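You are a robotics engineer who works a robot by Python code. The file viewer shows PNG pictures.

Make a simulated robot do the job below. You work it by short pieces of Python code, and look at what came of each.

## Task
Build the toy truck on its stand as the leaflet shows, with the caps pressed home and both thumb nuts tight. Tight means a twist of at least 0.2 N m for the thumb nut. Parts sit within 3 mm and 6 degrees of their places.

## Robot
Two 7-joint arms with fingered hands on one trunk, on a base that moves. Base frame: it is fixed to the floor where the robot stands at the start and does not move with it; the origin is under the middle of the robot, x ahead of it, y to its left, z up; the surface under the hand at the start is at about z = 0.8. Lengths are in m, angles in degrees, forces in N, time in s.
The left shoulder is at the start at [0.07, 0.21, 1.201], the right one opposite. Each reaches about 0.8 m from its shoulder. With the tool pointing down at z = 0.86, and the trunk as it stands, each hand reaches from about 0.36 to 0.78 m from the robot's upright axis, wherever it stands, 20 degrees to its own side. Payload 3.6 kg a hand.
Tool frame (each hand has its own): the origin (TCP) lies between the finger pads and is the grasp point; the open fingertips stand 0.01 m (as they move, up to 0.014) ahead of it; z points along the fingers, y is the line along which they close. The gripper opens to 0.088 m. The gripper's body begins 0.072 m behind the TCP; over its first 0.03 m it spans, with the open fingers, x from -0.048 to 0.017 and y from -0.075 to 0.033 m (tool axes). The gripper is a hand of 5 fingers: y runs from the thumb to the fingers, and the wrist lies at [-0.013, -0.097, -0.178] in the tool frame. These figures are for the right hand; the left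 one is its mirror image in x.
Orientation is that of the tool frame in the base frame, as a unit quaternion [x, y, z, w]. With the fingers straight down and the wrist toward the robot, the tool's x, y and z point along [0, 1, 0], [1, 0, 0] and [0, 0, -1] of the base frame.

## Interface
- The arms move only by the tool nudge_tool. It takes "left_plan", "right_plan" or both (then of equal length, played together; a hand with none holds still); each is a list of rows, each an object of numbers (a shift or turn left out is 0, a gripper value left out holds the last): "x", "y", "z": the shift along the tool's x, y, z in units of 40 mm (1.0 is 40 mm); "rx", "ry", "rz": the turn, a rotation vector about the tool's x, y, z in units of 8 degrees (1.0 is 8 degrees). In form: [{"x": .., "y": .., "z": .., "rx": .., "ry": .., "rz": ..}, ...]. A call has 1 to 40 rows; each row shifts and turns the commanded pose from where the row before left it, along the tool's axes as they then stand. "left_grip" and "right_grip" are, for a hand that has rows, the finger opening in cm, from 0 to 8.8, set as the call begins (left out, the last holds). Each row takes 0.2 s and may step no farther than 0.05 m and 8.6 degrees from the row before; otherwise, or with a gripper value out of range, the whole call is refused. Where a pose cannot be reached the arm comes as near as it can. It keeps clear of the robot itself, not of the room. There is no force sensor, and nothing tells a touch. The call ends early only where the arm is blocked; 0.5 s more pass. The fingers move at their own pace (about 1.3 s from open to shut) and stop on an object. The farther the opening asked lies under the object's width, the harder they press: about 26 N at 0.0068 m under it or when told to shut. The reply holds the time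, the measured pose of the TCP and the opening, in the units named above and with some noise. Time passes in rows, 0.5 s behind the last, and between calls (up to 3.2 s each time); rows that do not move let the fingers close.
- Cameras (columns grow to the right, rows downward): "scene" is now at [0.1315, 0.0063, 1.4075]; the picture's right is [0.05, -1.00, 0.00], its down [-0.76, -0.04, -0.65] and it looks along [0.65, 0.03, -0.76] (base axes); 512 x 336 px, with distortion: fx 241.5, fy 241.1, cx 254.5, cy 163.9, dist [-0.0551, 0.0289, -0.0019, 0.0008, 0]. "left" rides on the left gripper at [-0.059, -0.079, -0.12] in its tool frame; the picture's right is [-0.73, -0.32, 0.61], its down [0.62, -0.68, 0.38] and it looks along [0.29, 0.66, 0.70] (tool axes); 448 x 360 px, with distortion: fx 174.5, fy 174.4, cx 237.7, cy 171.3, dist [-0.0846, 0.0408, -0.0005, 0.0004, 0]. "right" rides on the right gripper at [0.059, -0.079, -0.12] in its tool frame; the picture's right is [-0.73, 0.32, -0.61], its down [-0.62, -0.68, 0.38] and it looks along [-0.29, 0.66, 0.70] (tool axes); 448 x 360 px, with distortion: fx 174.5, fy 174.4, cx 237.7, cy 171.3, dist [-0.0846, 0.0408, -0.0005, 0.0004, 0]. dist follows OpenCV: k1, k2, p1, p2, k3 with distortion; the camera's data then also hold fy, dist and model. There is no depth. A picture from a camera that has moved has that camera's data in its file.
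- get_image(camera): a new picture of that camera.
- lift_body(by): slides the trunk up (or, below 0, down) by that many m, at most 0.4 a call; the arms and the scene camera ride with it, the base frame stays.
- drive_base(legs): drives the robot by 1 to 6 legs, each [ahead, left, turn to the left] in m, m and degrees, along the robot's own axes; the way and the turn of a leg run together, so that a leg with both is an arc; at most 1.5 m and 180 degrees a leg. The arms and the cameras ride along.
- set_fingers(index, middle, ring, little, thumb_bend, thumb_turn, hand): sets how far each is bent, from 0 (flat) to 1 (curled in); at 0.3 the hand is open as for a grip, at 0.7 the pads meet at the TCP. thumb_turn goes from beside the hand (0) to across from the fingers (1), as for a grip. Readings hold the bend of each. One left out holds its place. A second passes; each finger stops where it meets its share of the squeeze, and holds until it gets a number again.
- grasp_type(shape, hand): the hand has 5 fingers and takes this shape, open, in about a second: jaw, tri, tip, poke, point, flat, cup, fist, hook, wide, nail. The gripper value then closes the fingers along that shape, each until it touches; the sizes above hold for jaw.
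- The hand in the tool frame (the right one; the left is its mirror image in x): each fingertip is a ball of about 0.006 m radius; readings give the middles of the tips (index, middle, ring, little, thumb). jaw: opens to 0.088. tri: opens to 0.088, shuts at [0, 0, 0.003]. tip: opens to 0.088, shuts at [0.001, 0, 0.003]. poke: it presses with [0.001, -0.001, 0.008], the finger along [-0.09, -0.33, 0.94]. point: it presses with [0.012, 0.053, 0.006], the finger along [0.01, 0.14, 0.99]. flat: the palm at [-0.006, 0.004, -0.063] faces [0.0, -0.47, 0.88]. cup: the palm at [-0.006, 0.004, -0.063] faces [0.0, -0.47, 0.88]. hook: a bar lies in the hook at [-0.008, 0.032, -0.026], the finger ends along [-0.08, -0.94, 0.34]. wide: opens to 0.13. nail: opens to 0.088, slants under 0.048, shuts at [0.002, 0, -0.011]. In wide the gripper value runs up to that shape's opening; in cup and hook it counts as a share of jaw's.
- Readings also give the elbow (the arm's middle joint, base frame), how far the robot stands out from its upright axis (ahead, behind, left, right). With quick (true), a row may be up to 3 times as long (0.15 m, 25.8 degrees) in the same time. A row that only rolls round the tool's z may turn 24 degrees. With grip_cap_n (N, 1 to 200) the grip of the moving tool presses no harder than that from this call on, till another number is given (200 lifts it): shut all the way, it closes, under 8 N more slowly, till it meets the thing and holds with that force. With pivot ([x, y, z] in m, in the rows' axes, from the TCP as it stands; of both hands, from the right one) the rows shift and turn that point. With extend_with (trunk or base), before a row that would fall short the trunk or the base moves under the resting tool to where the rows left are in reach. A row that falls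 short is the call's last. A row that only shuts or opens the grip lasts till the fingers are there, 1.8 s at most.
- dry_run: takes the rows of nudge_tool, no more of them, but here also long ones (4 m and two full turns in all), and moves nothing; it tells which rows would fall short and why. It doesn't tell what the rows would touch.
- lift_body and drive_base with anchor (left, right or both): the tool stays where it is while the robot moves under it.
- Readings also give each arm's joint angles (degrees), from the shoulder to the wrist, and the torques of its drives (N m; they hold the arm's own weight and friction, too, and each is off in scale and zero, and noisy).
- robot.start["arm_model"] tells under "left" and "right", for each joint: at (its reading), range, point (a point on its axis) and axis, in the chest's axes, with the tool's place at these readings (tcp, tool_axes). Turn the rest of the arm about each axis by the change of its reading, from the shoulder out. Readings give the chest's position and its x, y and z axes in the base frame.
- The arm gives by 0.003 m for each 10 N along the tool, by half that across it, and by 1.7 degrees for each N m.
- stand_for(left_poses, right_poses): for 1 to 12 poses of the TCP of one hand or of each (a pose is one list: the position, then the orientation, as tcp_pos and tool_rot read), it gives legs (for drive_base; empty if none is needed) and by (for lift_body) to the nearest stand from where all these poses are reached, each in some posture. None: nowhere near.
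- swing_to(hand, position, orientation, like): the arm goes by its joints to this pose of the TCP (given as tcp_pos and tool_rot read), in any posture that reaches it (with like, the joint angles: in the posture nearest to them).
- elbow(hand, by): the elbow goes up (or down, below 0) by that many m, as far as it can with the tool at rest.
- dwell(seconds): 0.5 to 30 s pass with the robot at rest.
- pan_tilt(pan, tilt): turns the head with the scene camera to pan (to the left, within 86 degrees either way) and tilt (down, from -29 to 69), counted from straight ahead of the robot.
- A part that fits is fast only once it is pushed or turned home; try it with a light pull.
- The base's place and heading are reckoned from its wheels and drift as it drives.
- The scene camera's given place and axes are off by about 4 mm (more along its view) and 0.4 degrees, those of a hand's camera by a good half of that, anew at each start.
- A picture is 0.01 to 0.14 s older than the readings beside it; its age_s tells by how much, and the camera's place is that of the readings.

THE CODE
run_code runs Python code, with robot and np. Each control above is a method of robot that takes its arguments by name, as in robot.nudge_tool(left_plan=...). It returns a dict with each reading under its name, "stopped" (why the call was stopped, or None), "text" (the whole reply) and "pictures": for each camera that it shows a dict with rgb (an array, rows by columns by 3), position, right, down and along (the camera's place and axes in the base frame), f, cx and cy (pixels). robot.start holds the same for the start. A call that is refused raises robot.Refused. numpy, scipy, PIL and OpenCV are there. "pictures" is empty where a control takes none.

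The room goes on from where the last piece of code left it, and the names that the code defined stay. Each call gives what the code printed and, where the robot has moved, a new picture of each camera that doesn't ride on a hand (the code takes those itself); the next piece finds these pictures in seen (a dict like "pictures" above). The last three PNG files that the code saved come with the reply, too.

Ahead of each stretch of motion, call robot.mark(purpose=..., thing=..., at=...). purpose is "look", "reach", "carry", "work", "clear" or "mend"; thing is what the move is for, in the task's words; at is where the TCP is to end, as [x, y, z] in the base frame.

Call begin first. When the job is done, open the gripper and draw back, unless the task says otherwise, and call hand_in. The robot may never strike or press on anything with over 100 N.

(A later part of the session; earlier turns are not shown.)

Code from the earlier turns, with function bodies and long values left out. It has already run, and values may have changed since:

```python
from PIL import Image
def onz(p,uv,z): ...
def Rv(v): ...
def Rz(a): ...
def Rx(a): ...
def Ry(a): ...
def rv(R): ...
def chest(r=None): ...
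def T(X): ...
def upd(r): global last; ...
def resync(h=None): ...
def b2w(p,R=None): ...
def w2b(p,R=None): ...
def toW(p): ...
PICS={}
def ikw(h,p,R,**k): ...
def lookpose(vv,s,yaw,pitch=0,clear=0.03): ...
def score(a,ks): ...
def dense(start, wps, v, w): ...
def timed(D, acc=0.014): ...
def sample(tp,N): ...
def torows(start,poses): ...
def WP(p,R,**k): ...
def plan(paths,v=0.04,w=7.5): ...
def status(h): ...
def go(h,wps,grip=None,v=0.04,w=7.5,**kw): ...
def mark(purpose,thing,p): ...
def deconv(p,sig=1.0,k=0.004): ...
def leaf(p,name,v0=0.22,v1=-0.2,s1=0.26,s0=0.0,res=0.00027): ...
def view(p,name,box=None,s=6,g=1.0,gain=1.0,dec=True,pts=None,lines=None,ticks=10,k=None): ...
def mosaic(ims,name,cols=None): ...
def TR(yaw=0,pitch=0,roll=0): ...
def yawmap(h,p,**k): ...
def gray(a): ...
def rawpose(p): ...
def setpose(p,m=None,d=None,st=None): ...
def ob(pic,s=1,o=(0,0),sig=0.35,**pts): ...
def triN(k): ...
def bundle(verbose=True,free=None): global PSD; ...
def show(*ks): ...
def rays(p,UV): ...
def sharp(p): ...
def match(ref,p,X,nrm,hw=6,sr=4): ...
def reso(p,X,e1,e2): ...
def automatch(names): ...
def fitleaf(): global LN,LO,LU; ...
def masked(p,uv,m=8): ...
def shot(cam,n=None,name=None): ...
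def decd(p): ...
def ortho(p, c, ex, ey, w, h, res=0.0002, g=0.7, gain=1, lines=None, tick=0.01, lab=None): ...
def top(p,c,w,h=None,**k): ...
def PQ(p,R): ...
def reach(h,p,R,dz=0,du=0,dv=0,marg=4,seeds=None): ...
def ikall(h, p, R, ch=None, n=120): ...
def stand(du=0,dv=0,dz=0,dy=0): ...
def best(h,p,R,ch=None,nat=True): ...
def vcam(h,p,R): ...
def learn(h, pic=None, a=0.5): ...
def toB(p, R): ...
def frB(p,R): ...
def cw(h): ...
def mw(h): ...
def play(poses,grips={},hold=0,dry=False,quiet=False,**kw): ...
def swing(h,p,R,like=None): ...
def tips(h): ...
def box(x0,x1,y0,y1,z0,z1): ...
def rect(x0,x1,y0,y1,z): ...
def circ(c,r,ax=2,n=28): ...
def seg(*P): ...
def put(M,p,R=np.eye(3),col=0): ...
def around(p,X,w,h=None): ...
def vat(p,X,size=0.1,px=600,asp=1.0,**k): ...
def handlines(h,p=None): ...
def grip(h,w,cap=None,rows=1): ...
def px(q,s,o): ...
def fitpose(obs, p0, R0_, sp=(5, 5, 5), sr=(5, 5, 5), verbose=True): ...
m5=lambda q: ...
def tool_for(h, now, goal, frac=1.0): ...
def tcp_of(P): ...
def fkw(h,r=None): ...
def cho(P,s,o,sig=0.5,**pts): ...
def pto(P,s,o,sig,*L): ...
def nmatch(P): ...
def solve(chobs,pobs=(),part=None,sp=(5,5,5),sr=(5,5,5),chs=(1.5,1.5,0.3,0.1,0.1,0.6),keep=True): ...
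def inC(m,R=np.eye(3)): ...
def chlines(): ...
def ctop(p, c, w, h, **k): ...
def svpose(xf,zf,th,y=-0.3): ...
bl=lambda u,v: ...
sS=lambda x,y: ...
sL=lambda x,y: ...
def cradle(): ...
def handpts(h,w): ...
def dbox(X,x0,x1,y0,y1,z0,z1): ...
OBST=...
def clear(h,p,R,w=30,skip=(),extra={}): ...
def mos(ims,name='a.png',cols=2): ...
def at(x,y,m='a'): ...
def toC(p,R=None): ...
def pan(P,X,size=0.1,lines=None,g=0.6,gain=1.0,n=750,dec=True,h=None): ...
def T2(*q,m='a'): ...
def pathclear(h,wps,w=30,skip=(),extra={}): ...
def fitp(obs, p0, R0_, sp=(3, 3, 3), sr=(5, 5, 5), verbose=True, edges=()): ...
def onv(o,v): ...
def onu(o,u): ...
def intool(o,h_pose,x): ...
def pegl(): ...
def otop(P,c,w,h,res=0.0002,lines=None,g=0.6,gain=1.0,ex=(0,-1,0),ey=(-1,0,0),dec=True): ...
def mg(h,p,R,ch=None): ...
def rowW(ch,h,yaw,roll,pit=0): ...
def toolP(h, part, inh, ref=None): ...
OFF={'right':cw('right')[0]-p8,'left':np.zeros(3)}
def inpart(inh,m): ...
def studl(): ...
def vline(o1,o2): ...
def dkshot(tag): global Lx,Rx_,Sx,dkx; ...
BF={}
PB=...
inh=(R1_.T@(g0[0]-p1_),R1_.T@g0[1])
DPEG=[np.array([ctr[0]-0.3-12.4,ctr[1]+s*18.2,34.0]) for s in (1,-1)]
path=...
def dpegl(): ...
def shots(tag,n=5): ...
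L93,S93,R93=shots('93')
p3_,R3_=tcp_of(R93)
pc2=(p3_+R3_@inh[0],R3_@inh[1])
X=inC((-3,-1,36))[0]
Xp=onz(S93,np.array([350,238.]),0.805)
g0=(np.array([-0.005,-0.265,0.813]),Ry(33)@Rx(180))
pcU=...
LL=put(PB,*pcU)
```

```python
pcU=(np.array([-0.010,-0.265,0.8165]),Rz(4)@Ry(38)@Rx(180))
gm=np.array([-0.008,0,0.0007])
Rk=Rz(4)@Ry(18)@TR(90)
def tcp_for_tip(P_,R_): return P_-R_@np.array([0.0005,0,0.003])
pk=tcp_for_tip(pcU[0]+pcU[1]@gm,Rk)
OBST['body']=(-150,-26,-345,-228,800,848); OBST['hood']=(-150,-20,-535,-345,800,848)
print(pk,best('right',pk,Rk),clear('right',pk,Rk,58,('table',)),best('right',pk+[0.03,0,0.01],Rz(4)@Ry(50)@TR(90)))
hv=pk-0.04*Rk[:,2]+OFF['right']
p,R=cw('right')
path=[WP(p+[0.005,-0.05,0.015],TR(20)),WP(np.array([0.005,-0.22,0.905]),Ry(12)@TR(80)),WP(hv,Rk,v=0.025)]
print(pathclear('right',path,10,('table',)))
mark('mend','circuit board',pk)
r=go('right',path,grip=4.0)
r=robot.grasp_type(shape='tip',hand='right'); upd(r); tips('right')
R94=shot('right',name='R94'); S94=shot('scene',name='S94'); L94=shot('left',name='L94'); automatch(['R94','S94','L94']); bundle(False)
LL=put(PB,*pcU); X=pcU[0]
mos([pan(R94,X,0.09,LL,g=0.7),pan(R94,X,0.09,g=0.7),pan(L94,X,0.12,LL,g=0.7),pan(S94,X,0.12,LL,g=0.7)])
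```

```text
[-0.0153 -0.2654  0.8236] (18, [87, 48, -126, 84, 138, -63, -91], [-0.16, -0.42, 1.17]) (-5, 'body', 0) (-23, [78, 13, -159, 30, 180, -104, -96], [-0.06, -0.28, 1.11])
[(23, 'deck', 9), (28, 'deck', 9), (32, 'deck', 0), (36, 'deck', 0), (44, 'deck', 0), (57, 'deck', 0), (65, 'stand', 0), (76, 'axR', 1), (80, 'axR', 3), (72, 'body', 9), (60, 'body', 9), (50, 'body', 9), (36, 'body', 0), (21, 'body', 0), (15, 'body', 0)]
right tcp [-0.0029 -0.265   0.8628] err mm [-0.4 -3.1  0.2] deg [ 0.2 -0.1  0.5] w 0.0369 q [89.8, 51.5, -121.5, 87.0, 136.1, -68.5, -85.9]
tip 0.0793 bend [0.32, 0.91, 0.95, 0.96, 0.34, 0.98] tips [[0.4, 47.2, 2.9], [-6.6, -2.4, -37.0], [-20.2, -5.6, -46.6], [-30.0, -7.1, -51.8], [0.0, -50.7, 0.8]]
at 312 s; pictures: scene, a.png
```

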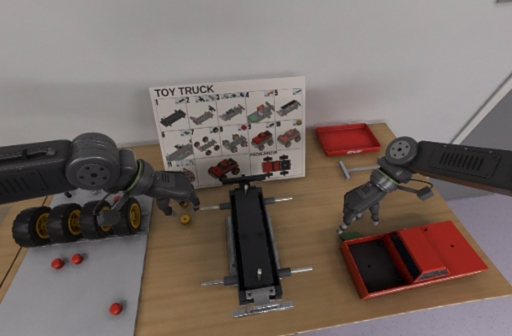

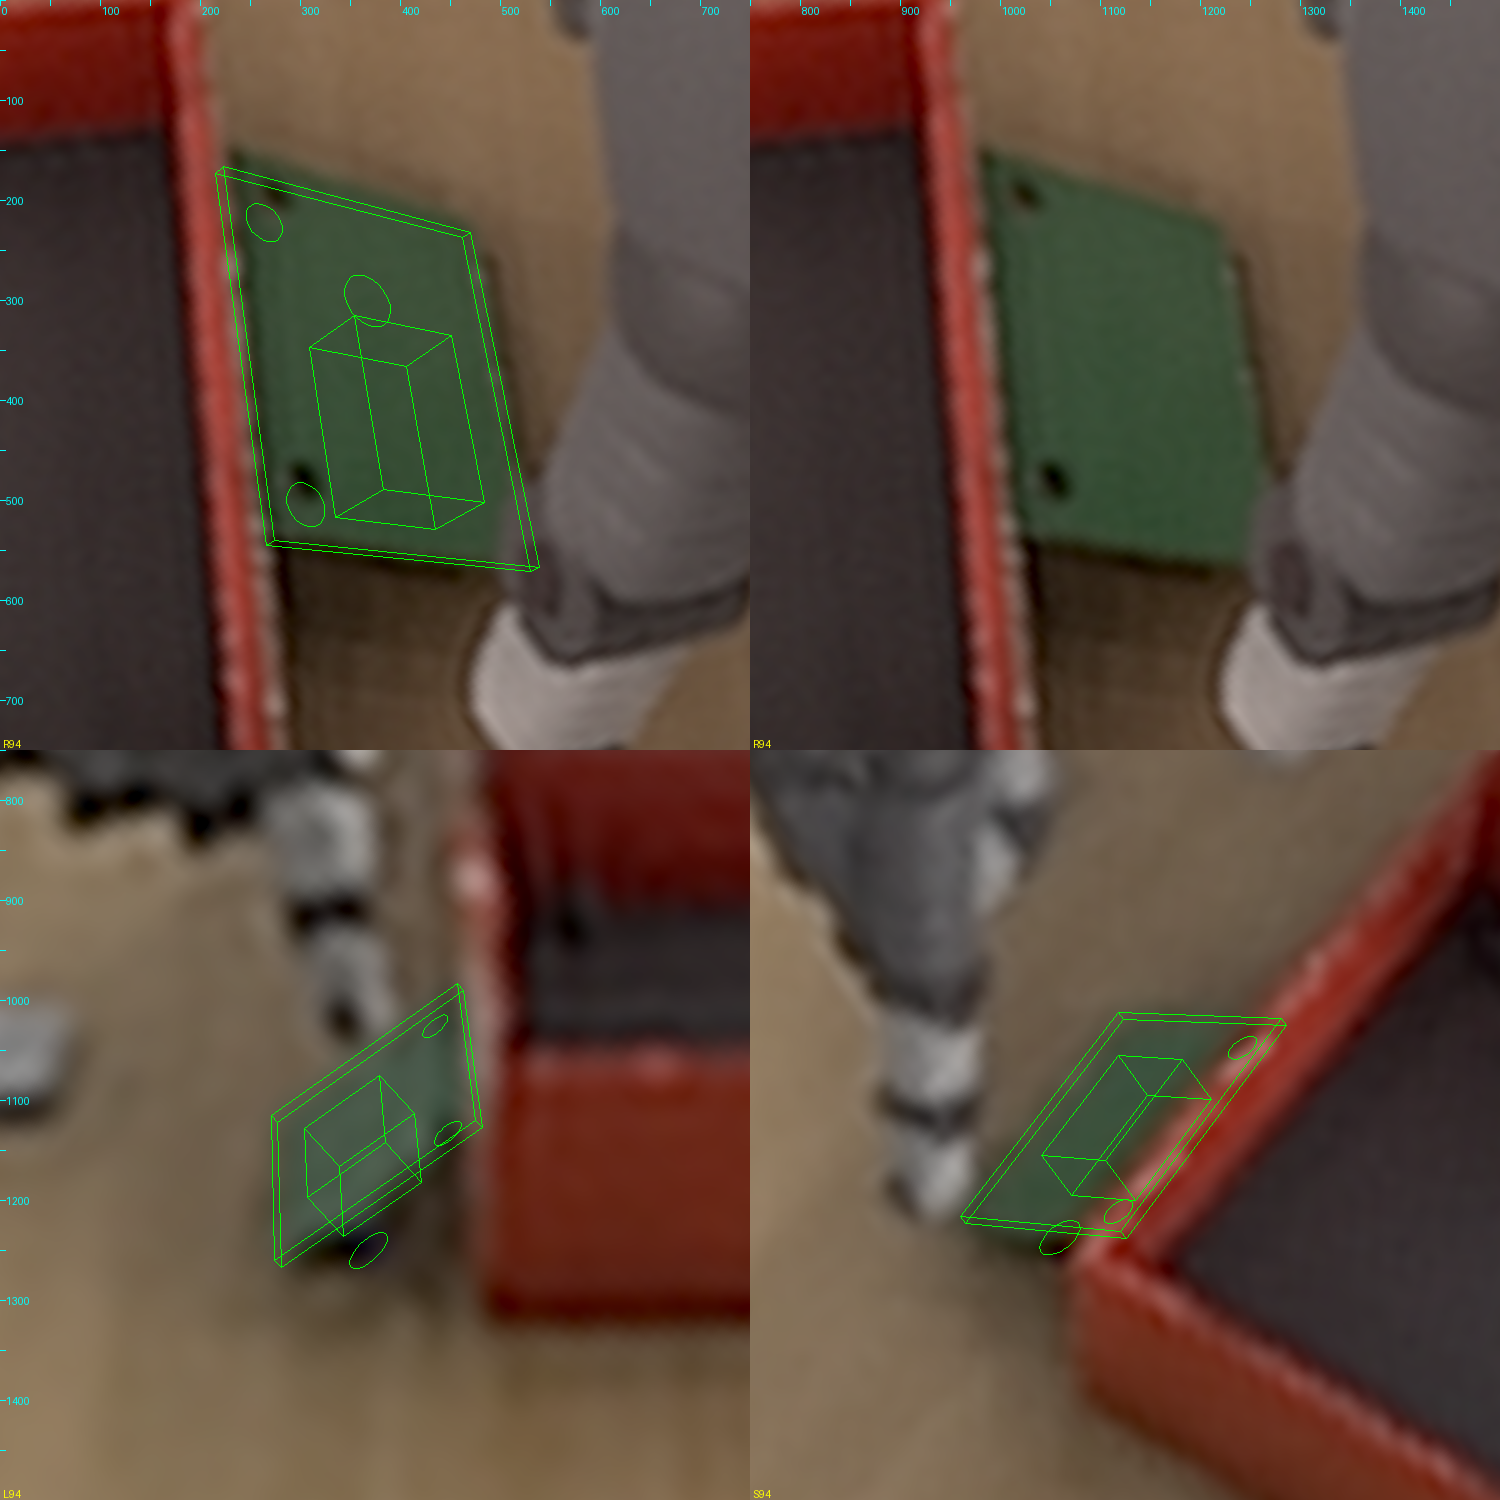

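```python
import inspect
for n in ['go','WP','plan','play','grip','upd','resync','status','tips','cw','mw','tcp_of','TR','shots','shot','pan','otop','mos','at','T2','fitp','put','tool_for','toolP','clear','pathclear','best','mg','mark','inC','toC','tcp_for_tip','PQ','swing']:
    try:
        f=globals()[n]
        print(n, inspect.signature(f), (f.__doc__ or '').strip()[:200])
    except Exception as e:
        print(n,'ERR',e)
print(status() )
print(tips('right'))
print(pcU)
print(OFF)
```

```text
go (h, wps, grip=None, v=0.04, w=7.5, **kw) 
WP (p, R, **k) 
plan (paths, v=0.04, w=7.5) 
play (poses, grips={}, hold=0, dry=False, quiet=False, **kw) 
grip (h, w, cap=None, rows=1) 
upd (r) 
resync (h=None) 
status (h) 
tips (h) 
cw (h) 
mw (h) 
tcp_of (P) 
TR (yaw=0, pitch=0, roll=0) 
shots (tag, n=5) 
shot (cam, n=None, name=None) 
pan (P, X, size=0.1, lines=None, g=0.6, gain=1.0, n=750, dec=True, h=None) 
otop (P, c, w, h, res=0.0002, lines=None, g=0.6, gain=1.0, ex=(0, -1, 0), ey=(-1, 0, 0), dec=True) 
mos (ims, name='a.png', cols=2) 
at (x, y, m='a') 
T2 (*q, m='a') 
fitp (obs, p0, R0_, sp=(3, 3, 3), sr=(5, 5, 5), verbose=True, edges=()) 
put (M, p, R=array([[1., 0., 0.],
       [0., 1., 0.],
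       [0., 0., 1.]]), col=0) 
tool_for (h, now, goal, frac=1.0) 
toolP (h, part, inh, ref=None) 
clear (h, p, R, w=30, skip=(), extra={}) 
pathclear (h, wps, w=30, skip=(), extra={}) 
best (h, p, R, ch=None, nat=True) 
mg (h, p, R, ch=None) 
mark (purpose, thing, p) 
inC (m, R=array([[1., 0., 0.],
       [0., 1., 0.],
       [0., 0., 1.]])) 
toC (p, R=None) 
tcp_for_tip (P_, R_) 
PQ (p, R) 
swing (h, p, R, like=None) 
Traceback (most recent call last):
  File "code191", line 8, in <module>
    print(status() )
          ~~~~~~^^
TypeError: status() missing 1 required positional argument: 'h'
at 312 s; pictures: none, as the robot has not moved
```

```python
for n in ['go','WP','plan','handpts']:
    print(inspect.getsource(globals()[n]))
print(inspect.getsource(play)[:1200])
print({k:[np.round(x,3).tolist() if hasattr(x,'shape') else x for x in v] for k,v in OBST.items()})
status('right'); tips('right'); status('left'); tips('left')
L94,S94,R94=PICS['L94'],PICS['S94'],PICS['R94']
ln=put(PB,*pcU)
mos([pan(R94,pcU[0],0.11,None,n=700),pan(S94,pcU[0],0.11,None,n=700),pan(R94,pcU[0],0.11,ln,n=700),pan(S94,pcU[0],0.11,ln,n=700)],'a.png')
Image.fromarray(np.asarray(R94['rgb']).astype(np.uint8)).resize((1344,1080),Image.BICUBIC).save('b.png')
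Image.fromarray(np.asarray(S94['rgb']).astype(np.uint8)).resize((1536,1008),Image.BICUBIC).save('c.png')
```

```text
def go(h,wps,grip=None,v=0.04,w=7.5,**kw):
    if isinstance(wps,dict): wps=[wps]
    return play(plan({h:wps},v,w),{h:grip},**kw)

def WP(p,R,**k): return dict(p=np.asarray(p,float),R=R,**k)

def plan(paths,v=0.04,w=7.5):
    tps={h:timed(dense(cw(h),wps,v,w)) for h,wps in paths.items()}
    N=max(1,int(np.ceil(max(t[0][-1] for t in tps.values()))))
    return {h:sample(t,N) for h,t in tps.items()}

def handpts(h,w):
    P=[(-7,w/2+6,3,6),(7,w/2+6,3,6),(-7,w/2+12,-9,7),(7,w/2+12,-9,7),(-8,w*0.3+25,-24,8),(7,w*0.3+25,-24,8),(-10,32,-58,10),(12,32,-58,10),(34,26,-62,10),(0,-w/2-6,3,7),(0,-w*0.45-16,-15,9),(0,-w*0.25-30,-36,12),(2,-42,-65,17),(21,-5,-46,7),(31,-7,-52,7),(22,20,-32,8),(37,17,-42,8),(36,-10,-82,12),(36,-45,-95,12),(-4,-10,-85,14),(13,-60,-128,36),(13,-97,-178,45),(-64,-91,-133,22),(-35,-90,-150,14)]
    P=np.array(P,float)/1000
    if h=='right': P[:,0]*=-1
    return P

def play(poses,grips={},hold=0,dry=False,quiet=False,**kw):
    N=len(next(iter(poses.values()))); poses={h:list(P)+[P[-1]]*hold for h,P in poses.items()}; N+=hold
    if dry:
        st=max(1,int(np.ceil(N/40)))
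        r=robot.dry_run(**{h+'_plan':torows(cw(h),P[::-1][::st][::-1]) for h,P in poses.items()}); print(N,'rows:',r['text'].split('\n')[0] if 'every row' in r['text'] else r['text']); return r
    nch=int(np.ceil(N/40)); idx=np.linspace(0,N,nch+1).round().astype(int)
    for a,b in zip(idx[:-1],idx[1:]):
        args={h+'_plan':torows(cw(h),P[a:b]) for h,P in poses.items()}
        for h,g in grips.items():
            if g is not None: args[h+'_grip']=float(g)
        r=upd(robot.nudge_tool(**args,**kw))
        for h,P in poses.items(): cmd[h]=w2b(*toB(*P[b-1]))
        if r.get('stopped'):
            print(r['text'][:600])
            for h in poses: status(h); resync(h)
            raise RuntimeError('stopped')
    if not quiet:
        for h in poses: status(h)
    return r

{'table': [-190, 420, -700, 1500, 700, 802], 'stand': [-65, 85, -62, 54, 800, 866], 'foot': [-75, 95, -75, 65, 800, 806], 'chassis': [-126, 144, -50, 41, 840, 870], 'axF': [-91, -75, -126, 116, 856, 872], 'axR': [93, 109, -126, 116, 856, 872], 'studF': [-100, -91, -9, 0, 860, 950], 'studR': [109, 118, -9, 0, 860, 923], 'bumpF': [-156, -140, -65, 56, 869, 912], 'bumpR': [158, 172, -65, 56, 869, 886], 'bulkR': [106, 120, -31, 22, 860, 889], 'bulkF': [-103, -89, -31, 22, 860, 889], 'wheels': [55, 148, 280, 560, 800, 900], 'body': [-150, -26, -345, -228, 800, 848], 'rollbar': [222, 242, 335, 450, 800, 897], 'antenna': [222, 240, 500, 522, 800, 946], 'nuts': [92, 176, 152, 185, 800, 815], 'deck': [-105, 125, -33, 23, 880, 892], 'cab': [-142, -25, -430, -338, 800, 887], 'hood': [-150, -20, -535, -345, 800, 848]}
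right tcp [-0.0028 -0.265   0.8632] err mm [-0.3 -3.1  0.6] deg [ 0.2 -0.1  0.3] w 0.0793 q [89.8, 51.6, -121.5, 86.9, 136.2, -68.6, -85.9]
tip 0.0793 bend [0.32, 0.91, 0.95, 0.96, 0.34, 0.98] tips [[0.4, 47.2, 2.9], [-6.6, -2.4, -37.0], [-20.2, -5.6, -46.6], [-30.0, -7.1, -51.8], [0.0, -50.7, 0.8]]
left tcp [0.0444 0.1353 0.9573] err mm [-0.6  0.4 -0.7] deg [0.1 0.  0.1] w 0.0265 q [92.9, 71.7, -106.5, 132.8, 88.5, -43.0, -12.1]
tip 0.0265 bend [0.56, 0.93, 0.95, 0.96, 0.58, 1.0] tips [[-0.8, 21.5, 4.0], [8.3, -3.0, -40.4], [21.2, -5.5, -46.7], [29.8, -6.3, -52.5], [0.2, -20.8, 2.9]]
at 312 s; pictures: a.png, b.png, c.png
```

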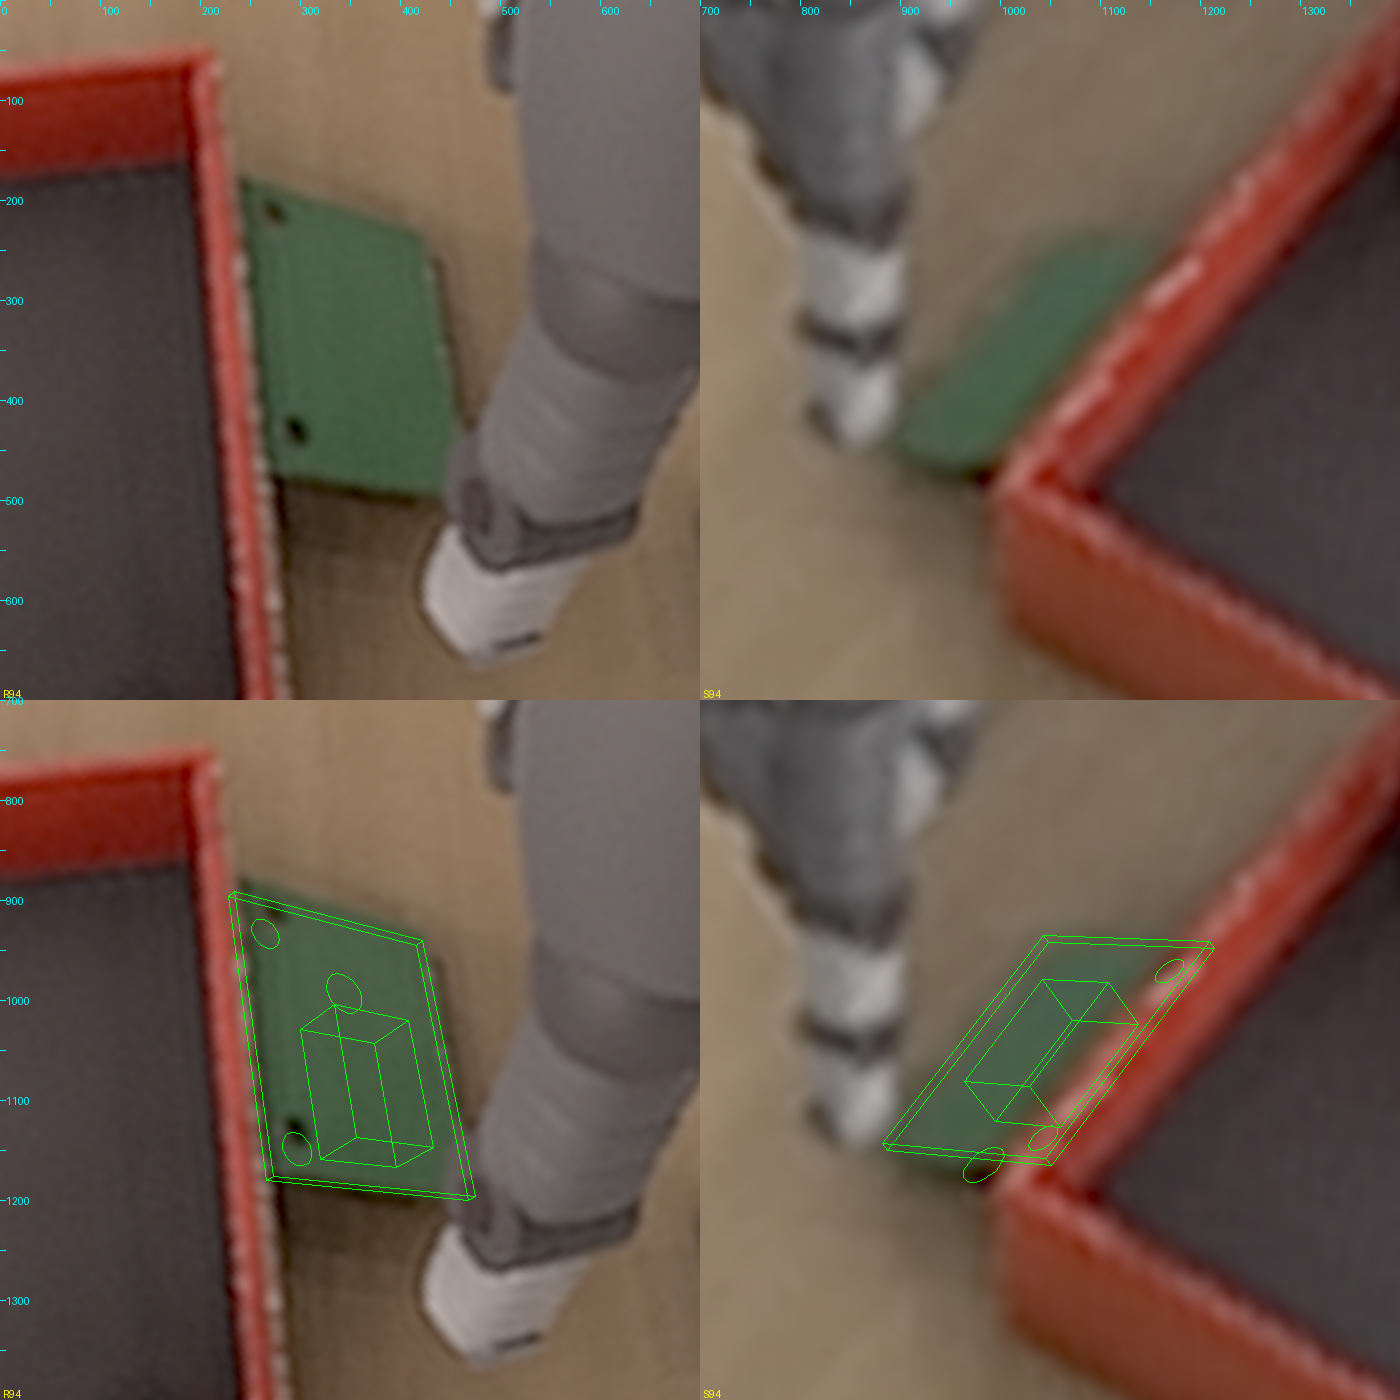

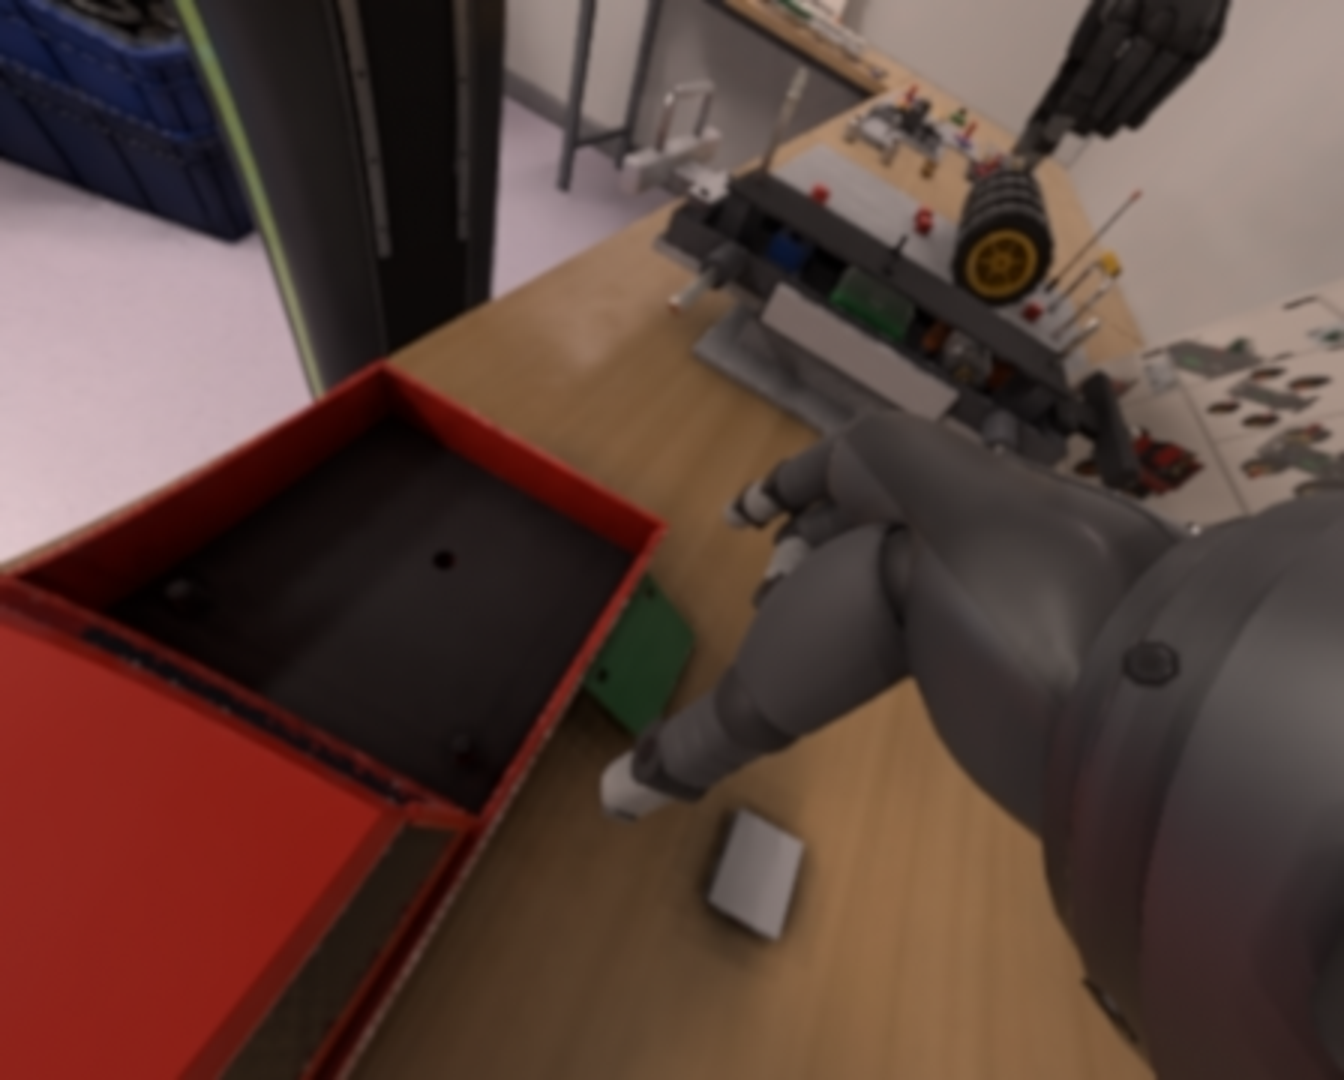

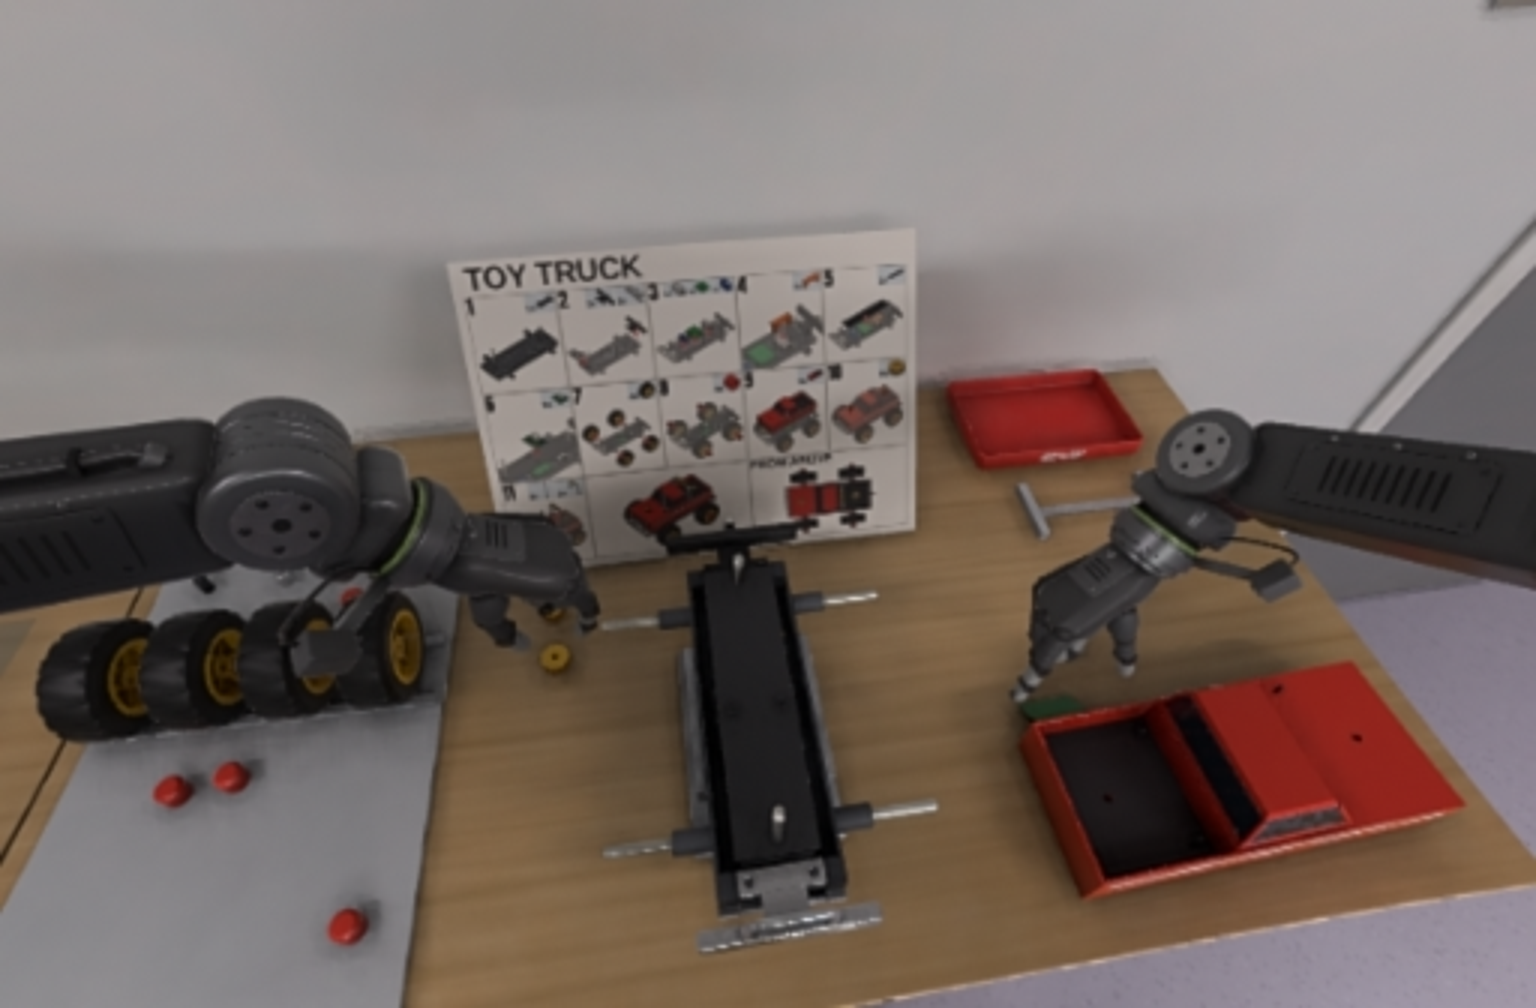

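```python
obs=[((-13.4,-18.1,-1.6),at(275,212),0.4),((-13.4,18.1,-1.6),at(296,430),0.4),((19.6,-23.4,-1.6),at(424,233),0.6)]
edges=[((-19.6,-23.4,-1.6),(19.6,-23.4,-1.6),at(250,181),0.4),((-19.6,-23.4,-1.6),(19.6,-23.4,-1.6),at(400,225),0.4),
((19.6,-23.4,-1.6),(19.6,23.4,-1.6),at(440,330),0.5),((19.6,-23.4,-1.6),(19.6,23.4,-1.6),at(456,420),0.5),
((-19.6,23.4,-1.2),(19.6,23.4,-1.2),at(290,477),0.4),((-19.6,23.4,-1.2),(19.6,23.4,-1.2),at(430,497),0.4),
((19.6,-23.4,-1.6),(19.6,23.4,-1.6),at(950,360),0.5),((19.6,-23.4,-1.6),(19.6,23.4,-1.6),at(1030,268),0.5),
((-19.6,23.4,-1.6),(19.6,23.4,-1.6),at(1110,232),0.6),((-19.6,-23.4,-1.6),(19.6,-23.4,-1.6),at(960,467),0.6)]
pcU2=fitp(obs,pcU[0],pcU[1],sp=(5,5,5),sr=(8,8,8),edges=edges)
print(pcU2[0],np.round(pcU2[1],3))
for c in [(-19.6,-23.4,0),(-19.6,23.4,0),(19.6,-23.4,0),(19.6,23.4,0),(14.1,-7.8,9.3),(14.1,15,9.3),(-1.7,15,9.3),(9.5,-16.7,10)]:
    print(c,np.round((pcU2[0]+pcU2[1]@np.array(c)/1000)*1000,1))
ln=put(PB,*pcU2)
mos([pan(R94,pcU[0],0.11,ln,n=700),pan(S94,pcU[0],0.11,ln,n=700),pan(L94,pcU[0],0.2,ln,n=700)],'b.png')
print(BF)
```

```text
d [-0.5  0.7  1.7  1.1  1.5 -2.9] sd [0.2 0.5 1.1 0.9 1.  0.6] res [-0.8  0.8 -1.6  1.5  0.2  0.7  0.8 -0.5 -0.  -0.8  2.1  1.7  0.3  0.2  0.8 -2. ]
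[-0.0105 -0.2643  0.8182] [[ 0.772  0.018 -0.636]
 [ 0.028 -1.     0.005]
 [-0.635 -0.021 -0.772]]
(-19.6, -23.4, 0) [ -26.  -241.5  831.2]
(-19.6, 23.4, 0) [ -25.2 -288.2  830.2]
(19.6, -23.4, 0) [   4.2 -240.4  806.3]
(19.6, 23.4, 0) [   5.1 -287.2  805.3]
(14.1, -7.8, 9.3) [  -5.6 -256.1  802.3]
(14.1, 15, 9.3) [  -5.2 -278.9  801.8]
(-1.7, 15, 9.3) [ -17.4 -279.3  811.8]
(9.5, -16.7, 10) [  -9.8 -247.3  804.8]
{'holeF': array([-0.0823, -0.4848,  0.8466]), 'holeR': array([-0.0891, -0.2746,  0.8216]), 'ant': array([-0.0354, -0.4423,  0.854 ]), 'tailFarTop': array([-0.0287, -0.2299,  0.847 ]), 'tailFarBot': array([-0.0275, -0.2282,  0.8038]), 'tailNearTop': array([-0.1483, -0.2402,  0.8361]), 'tailNearBot': array([-0.15  , -0.2356,  0.7946]), 'hoodFar': array([-0.0139, -0.5369,  0.8363]), 'hoodNear': array([-0.1427, -0.5319,  0.8446]), 'roofRF': array([-0.0394, -0.343 ,  0.8866]), 'roofRN': array([-0.1361, -0.3488,  0.8865]), 'roofFF': array([-0.0371, -0.3996,  0.8867]), 'roofFN': array([-0.1328, -0.4038,  0.8848]), 'cabRF': array([-0.0283, -0.3386,  0.8504]), 'cabRN': array([-0.1422, -0.3456,  0.8428]), 'sockN': array([-0.1295, -0.3248,  0.8338]), 'sockF': array([-0.0423, -0.3236,  0.8299])}
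at 312 s; pictures: b.png
```

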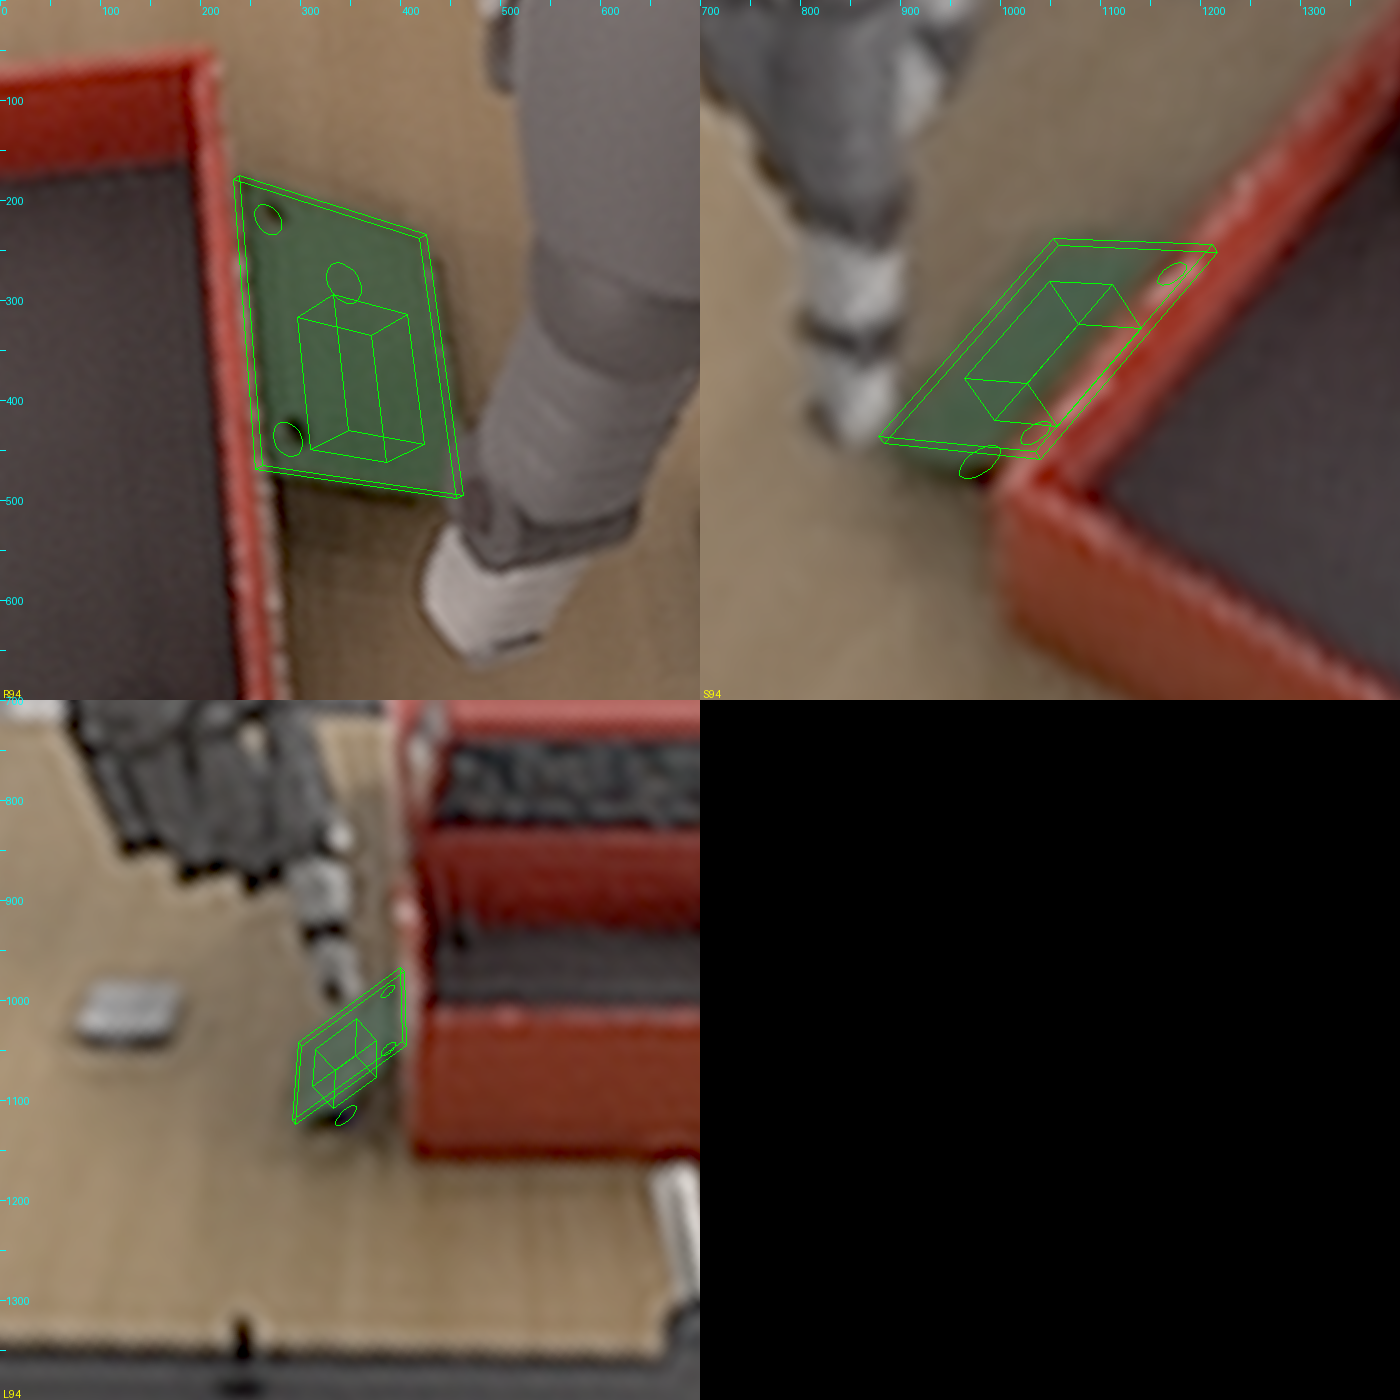

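```python
pv,Rvs=tcp_of(R94); pc,Rc=cw('right')
OFF['right']=pc-pv; print('OFF',np.round(OFF['right']*1000,1),'rot',np.round(rv(Rc@Rvs.T),1))
pcU=pcU2
pk=pcU[0]+pcU[1]@np.array([-7,0,0.2])/1000
Rk=Rz(1.8)@Rx(1)@Ry(18)@TR(90)
tk=pk-Rk@np.array([0.0003,0,0.0033])
print(pk,tk, mg('right',tk,Rk))
tgt=tk-Rk[:,2]*0.010+OFF['right']
mark('mend','circuit board',tk)
go('right',[WP(tgt,Rk)],grip=6.0,v=0.008,hold=1)
tips('right')
L95,S95,R95=shots('95')
pv,Rvs=tcp_of(R95); print('vis',pv,'want',tk-Rk[:,2]*0.010)
def tipl(h,P,r=0.006):
    p,R=tcp_of(P); T=np.array(P['read'][h+'_fingertips']); o=[]
    for i in (0,4):
        c=p+R@T[i]
        for ax in range(3):
            a=np.linspace(0,2*np.pi,25); e=np.eye(3); o.append((c+r*(np.cos(a)[:,None]*R[:,(ax+1)%3]+np.sin(a)[:,None]*R[:,(ax+2)%3]),1))
    return o
ln=put(PB,*pcU)+tipl('right',R95)
mos([pan(R95,pcU[0],0.11,ln,n=700),pan(S95,pcU[0],0.11,ln,n=700),pan(L95,pcU[0],0.14,ln,n=700),pan(R95,pcU[0],0.11,None,n=700)],'a.png')
```

```text
OFF [ 1.1  2.9 -0.8] rot [-0.2 -0.  -0.4]
[-0.016  -0.2645  0.8225] [-0.0147 -0.2645  0.8256] 18
right tcp [-0.0103 -0.265   0.8327] err mm [ 0.2 -3.3 -1.6] deg [-0.1  0.1  0.1] w 0.0672 q [85.2, 51.7, -120.7, 85.4, 136.2, -65.4, -87.3]
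tip 0.0672 bend [0.39, 0.93, 0.95, 0.96, 0.41, 1.0] tips [[-0.4, 39.3, 4.2], [-6.8, -3.0, -39.8], [-20.7, -6.3, -46.8], [-30.2, -7.5, -50.8], [0.4, -36.7, 3.5]]
vis [-0.0102 -0.2641  0.8331] want [-0.0116 -0.2646  0.8351]
at 314 s; pictures: scene, a.png
```

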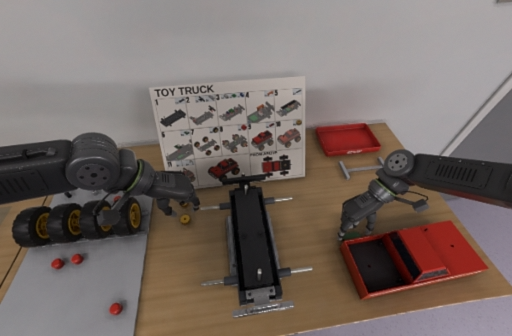

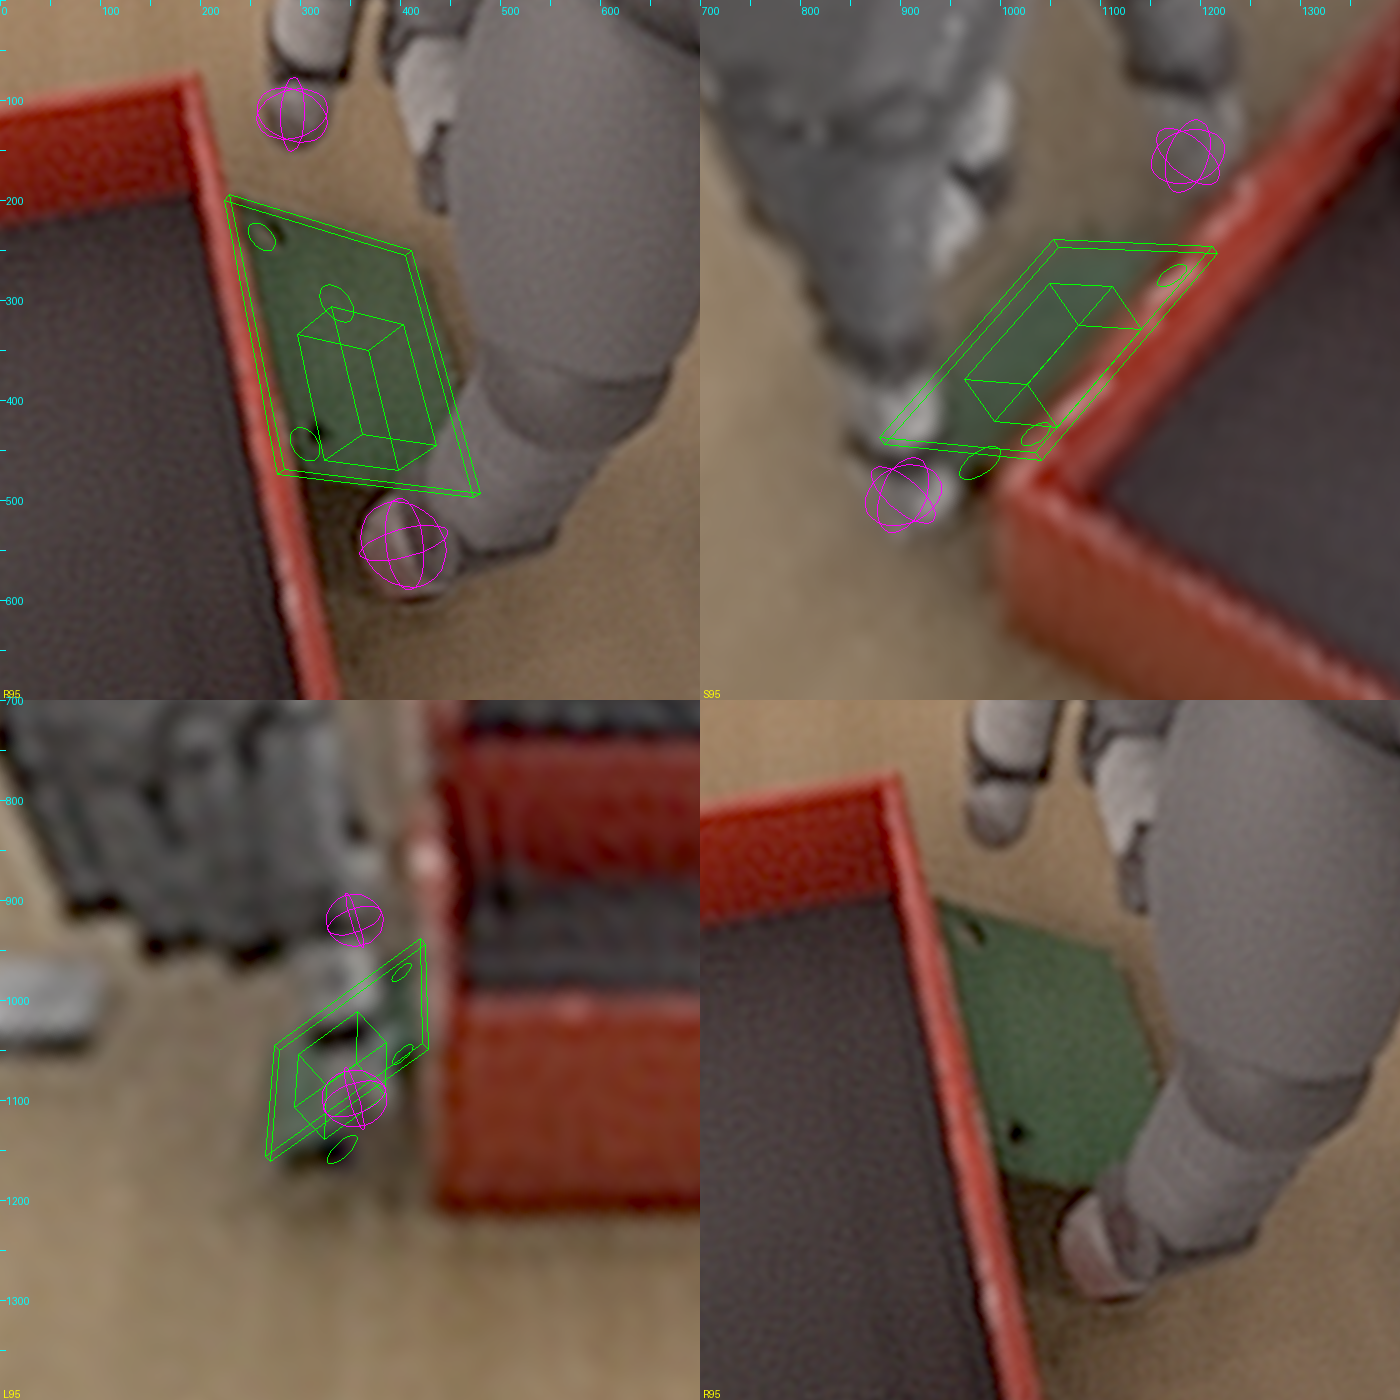

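```python
pc,Rc=cw('right')
go('right',[WP(pc+np.array([-3.6,-0.4,-6.8])/1000,Rc)],v=0.004,hold=1)
grip('right',3.0,cap=4)
L96,S96,R96=shots('96')
tips('right')
pv,Rvs=tcp_of(R96); print('vis',pv,'want',tk)
ln=put(PB,*pcU)+tipl('right',R96)
mos([pan(R96,pcU[0],0.11,ln,n=700),pan(S96,pcU[0],0.11,None,n=700),pan(L96,pcU[0],0.14,None,n=700),pan(R96,pcU[0],0.11,None,n=700)],'a.png')
```

```text
right tcp [-0.0137 -0.2653  0.8264] err mm [ 0.3 -3.2 -1.1] deg [-0.1  0.1  0.1] w 0.0628 q [84.2, 51.9, -120.7, 85.4, 135.9, -64.7, -87.7]
right tcp [-0.0138 -0.2652  0.8264] err mm [ 0.3 -3.1 -1.1] deg [-0.1  0.1  0.1] w 0.0434 q [84.2, 51.9, -120.7, 85.5, 135.8, -64.7, -87.7]
tip 0.0434 bend [0.5, 0.96, 0.98, 0.99, 0.49, 1.0] tips [[0.3, 27.3, 3.7], [-6.9, -2.2, -44.1], [-21.1, -6.7, -49.9], [-30.5, -6.8, -54.7], [0.2, -29.9, 3.0]]
tip 0.0434 bend [0.5, 0.96, 0.98, 0.99, 0.49, 1.0] tips [[0.3, 27.3, 3.7], [-6.9, -2.2, -44.1], [-21.1, -6.7, -49.9], [-30.5, -6.8, -54.7], [0.2, -29.9, 3.0]]
vis [-0.0142 -0.2644  0.8265] want [-0.0147 -0.2645  0.8256]
at 316 s; pictures: scene, a.png
```

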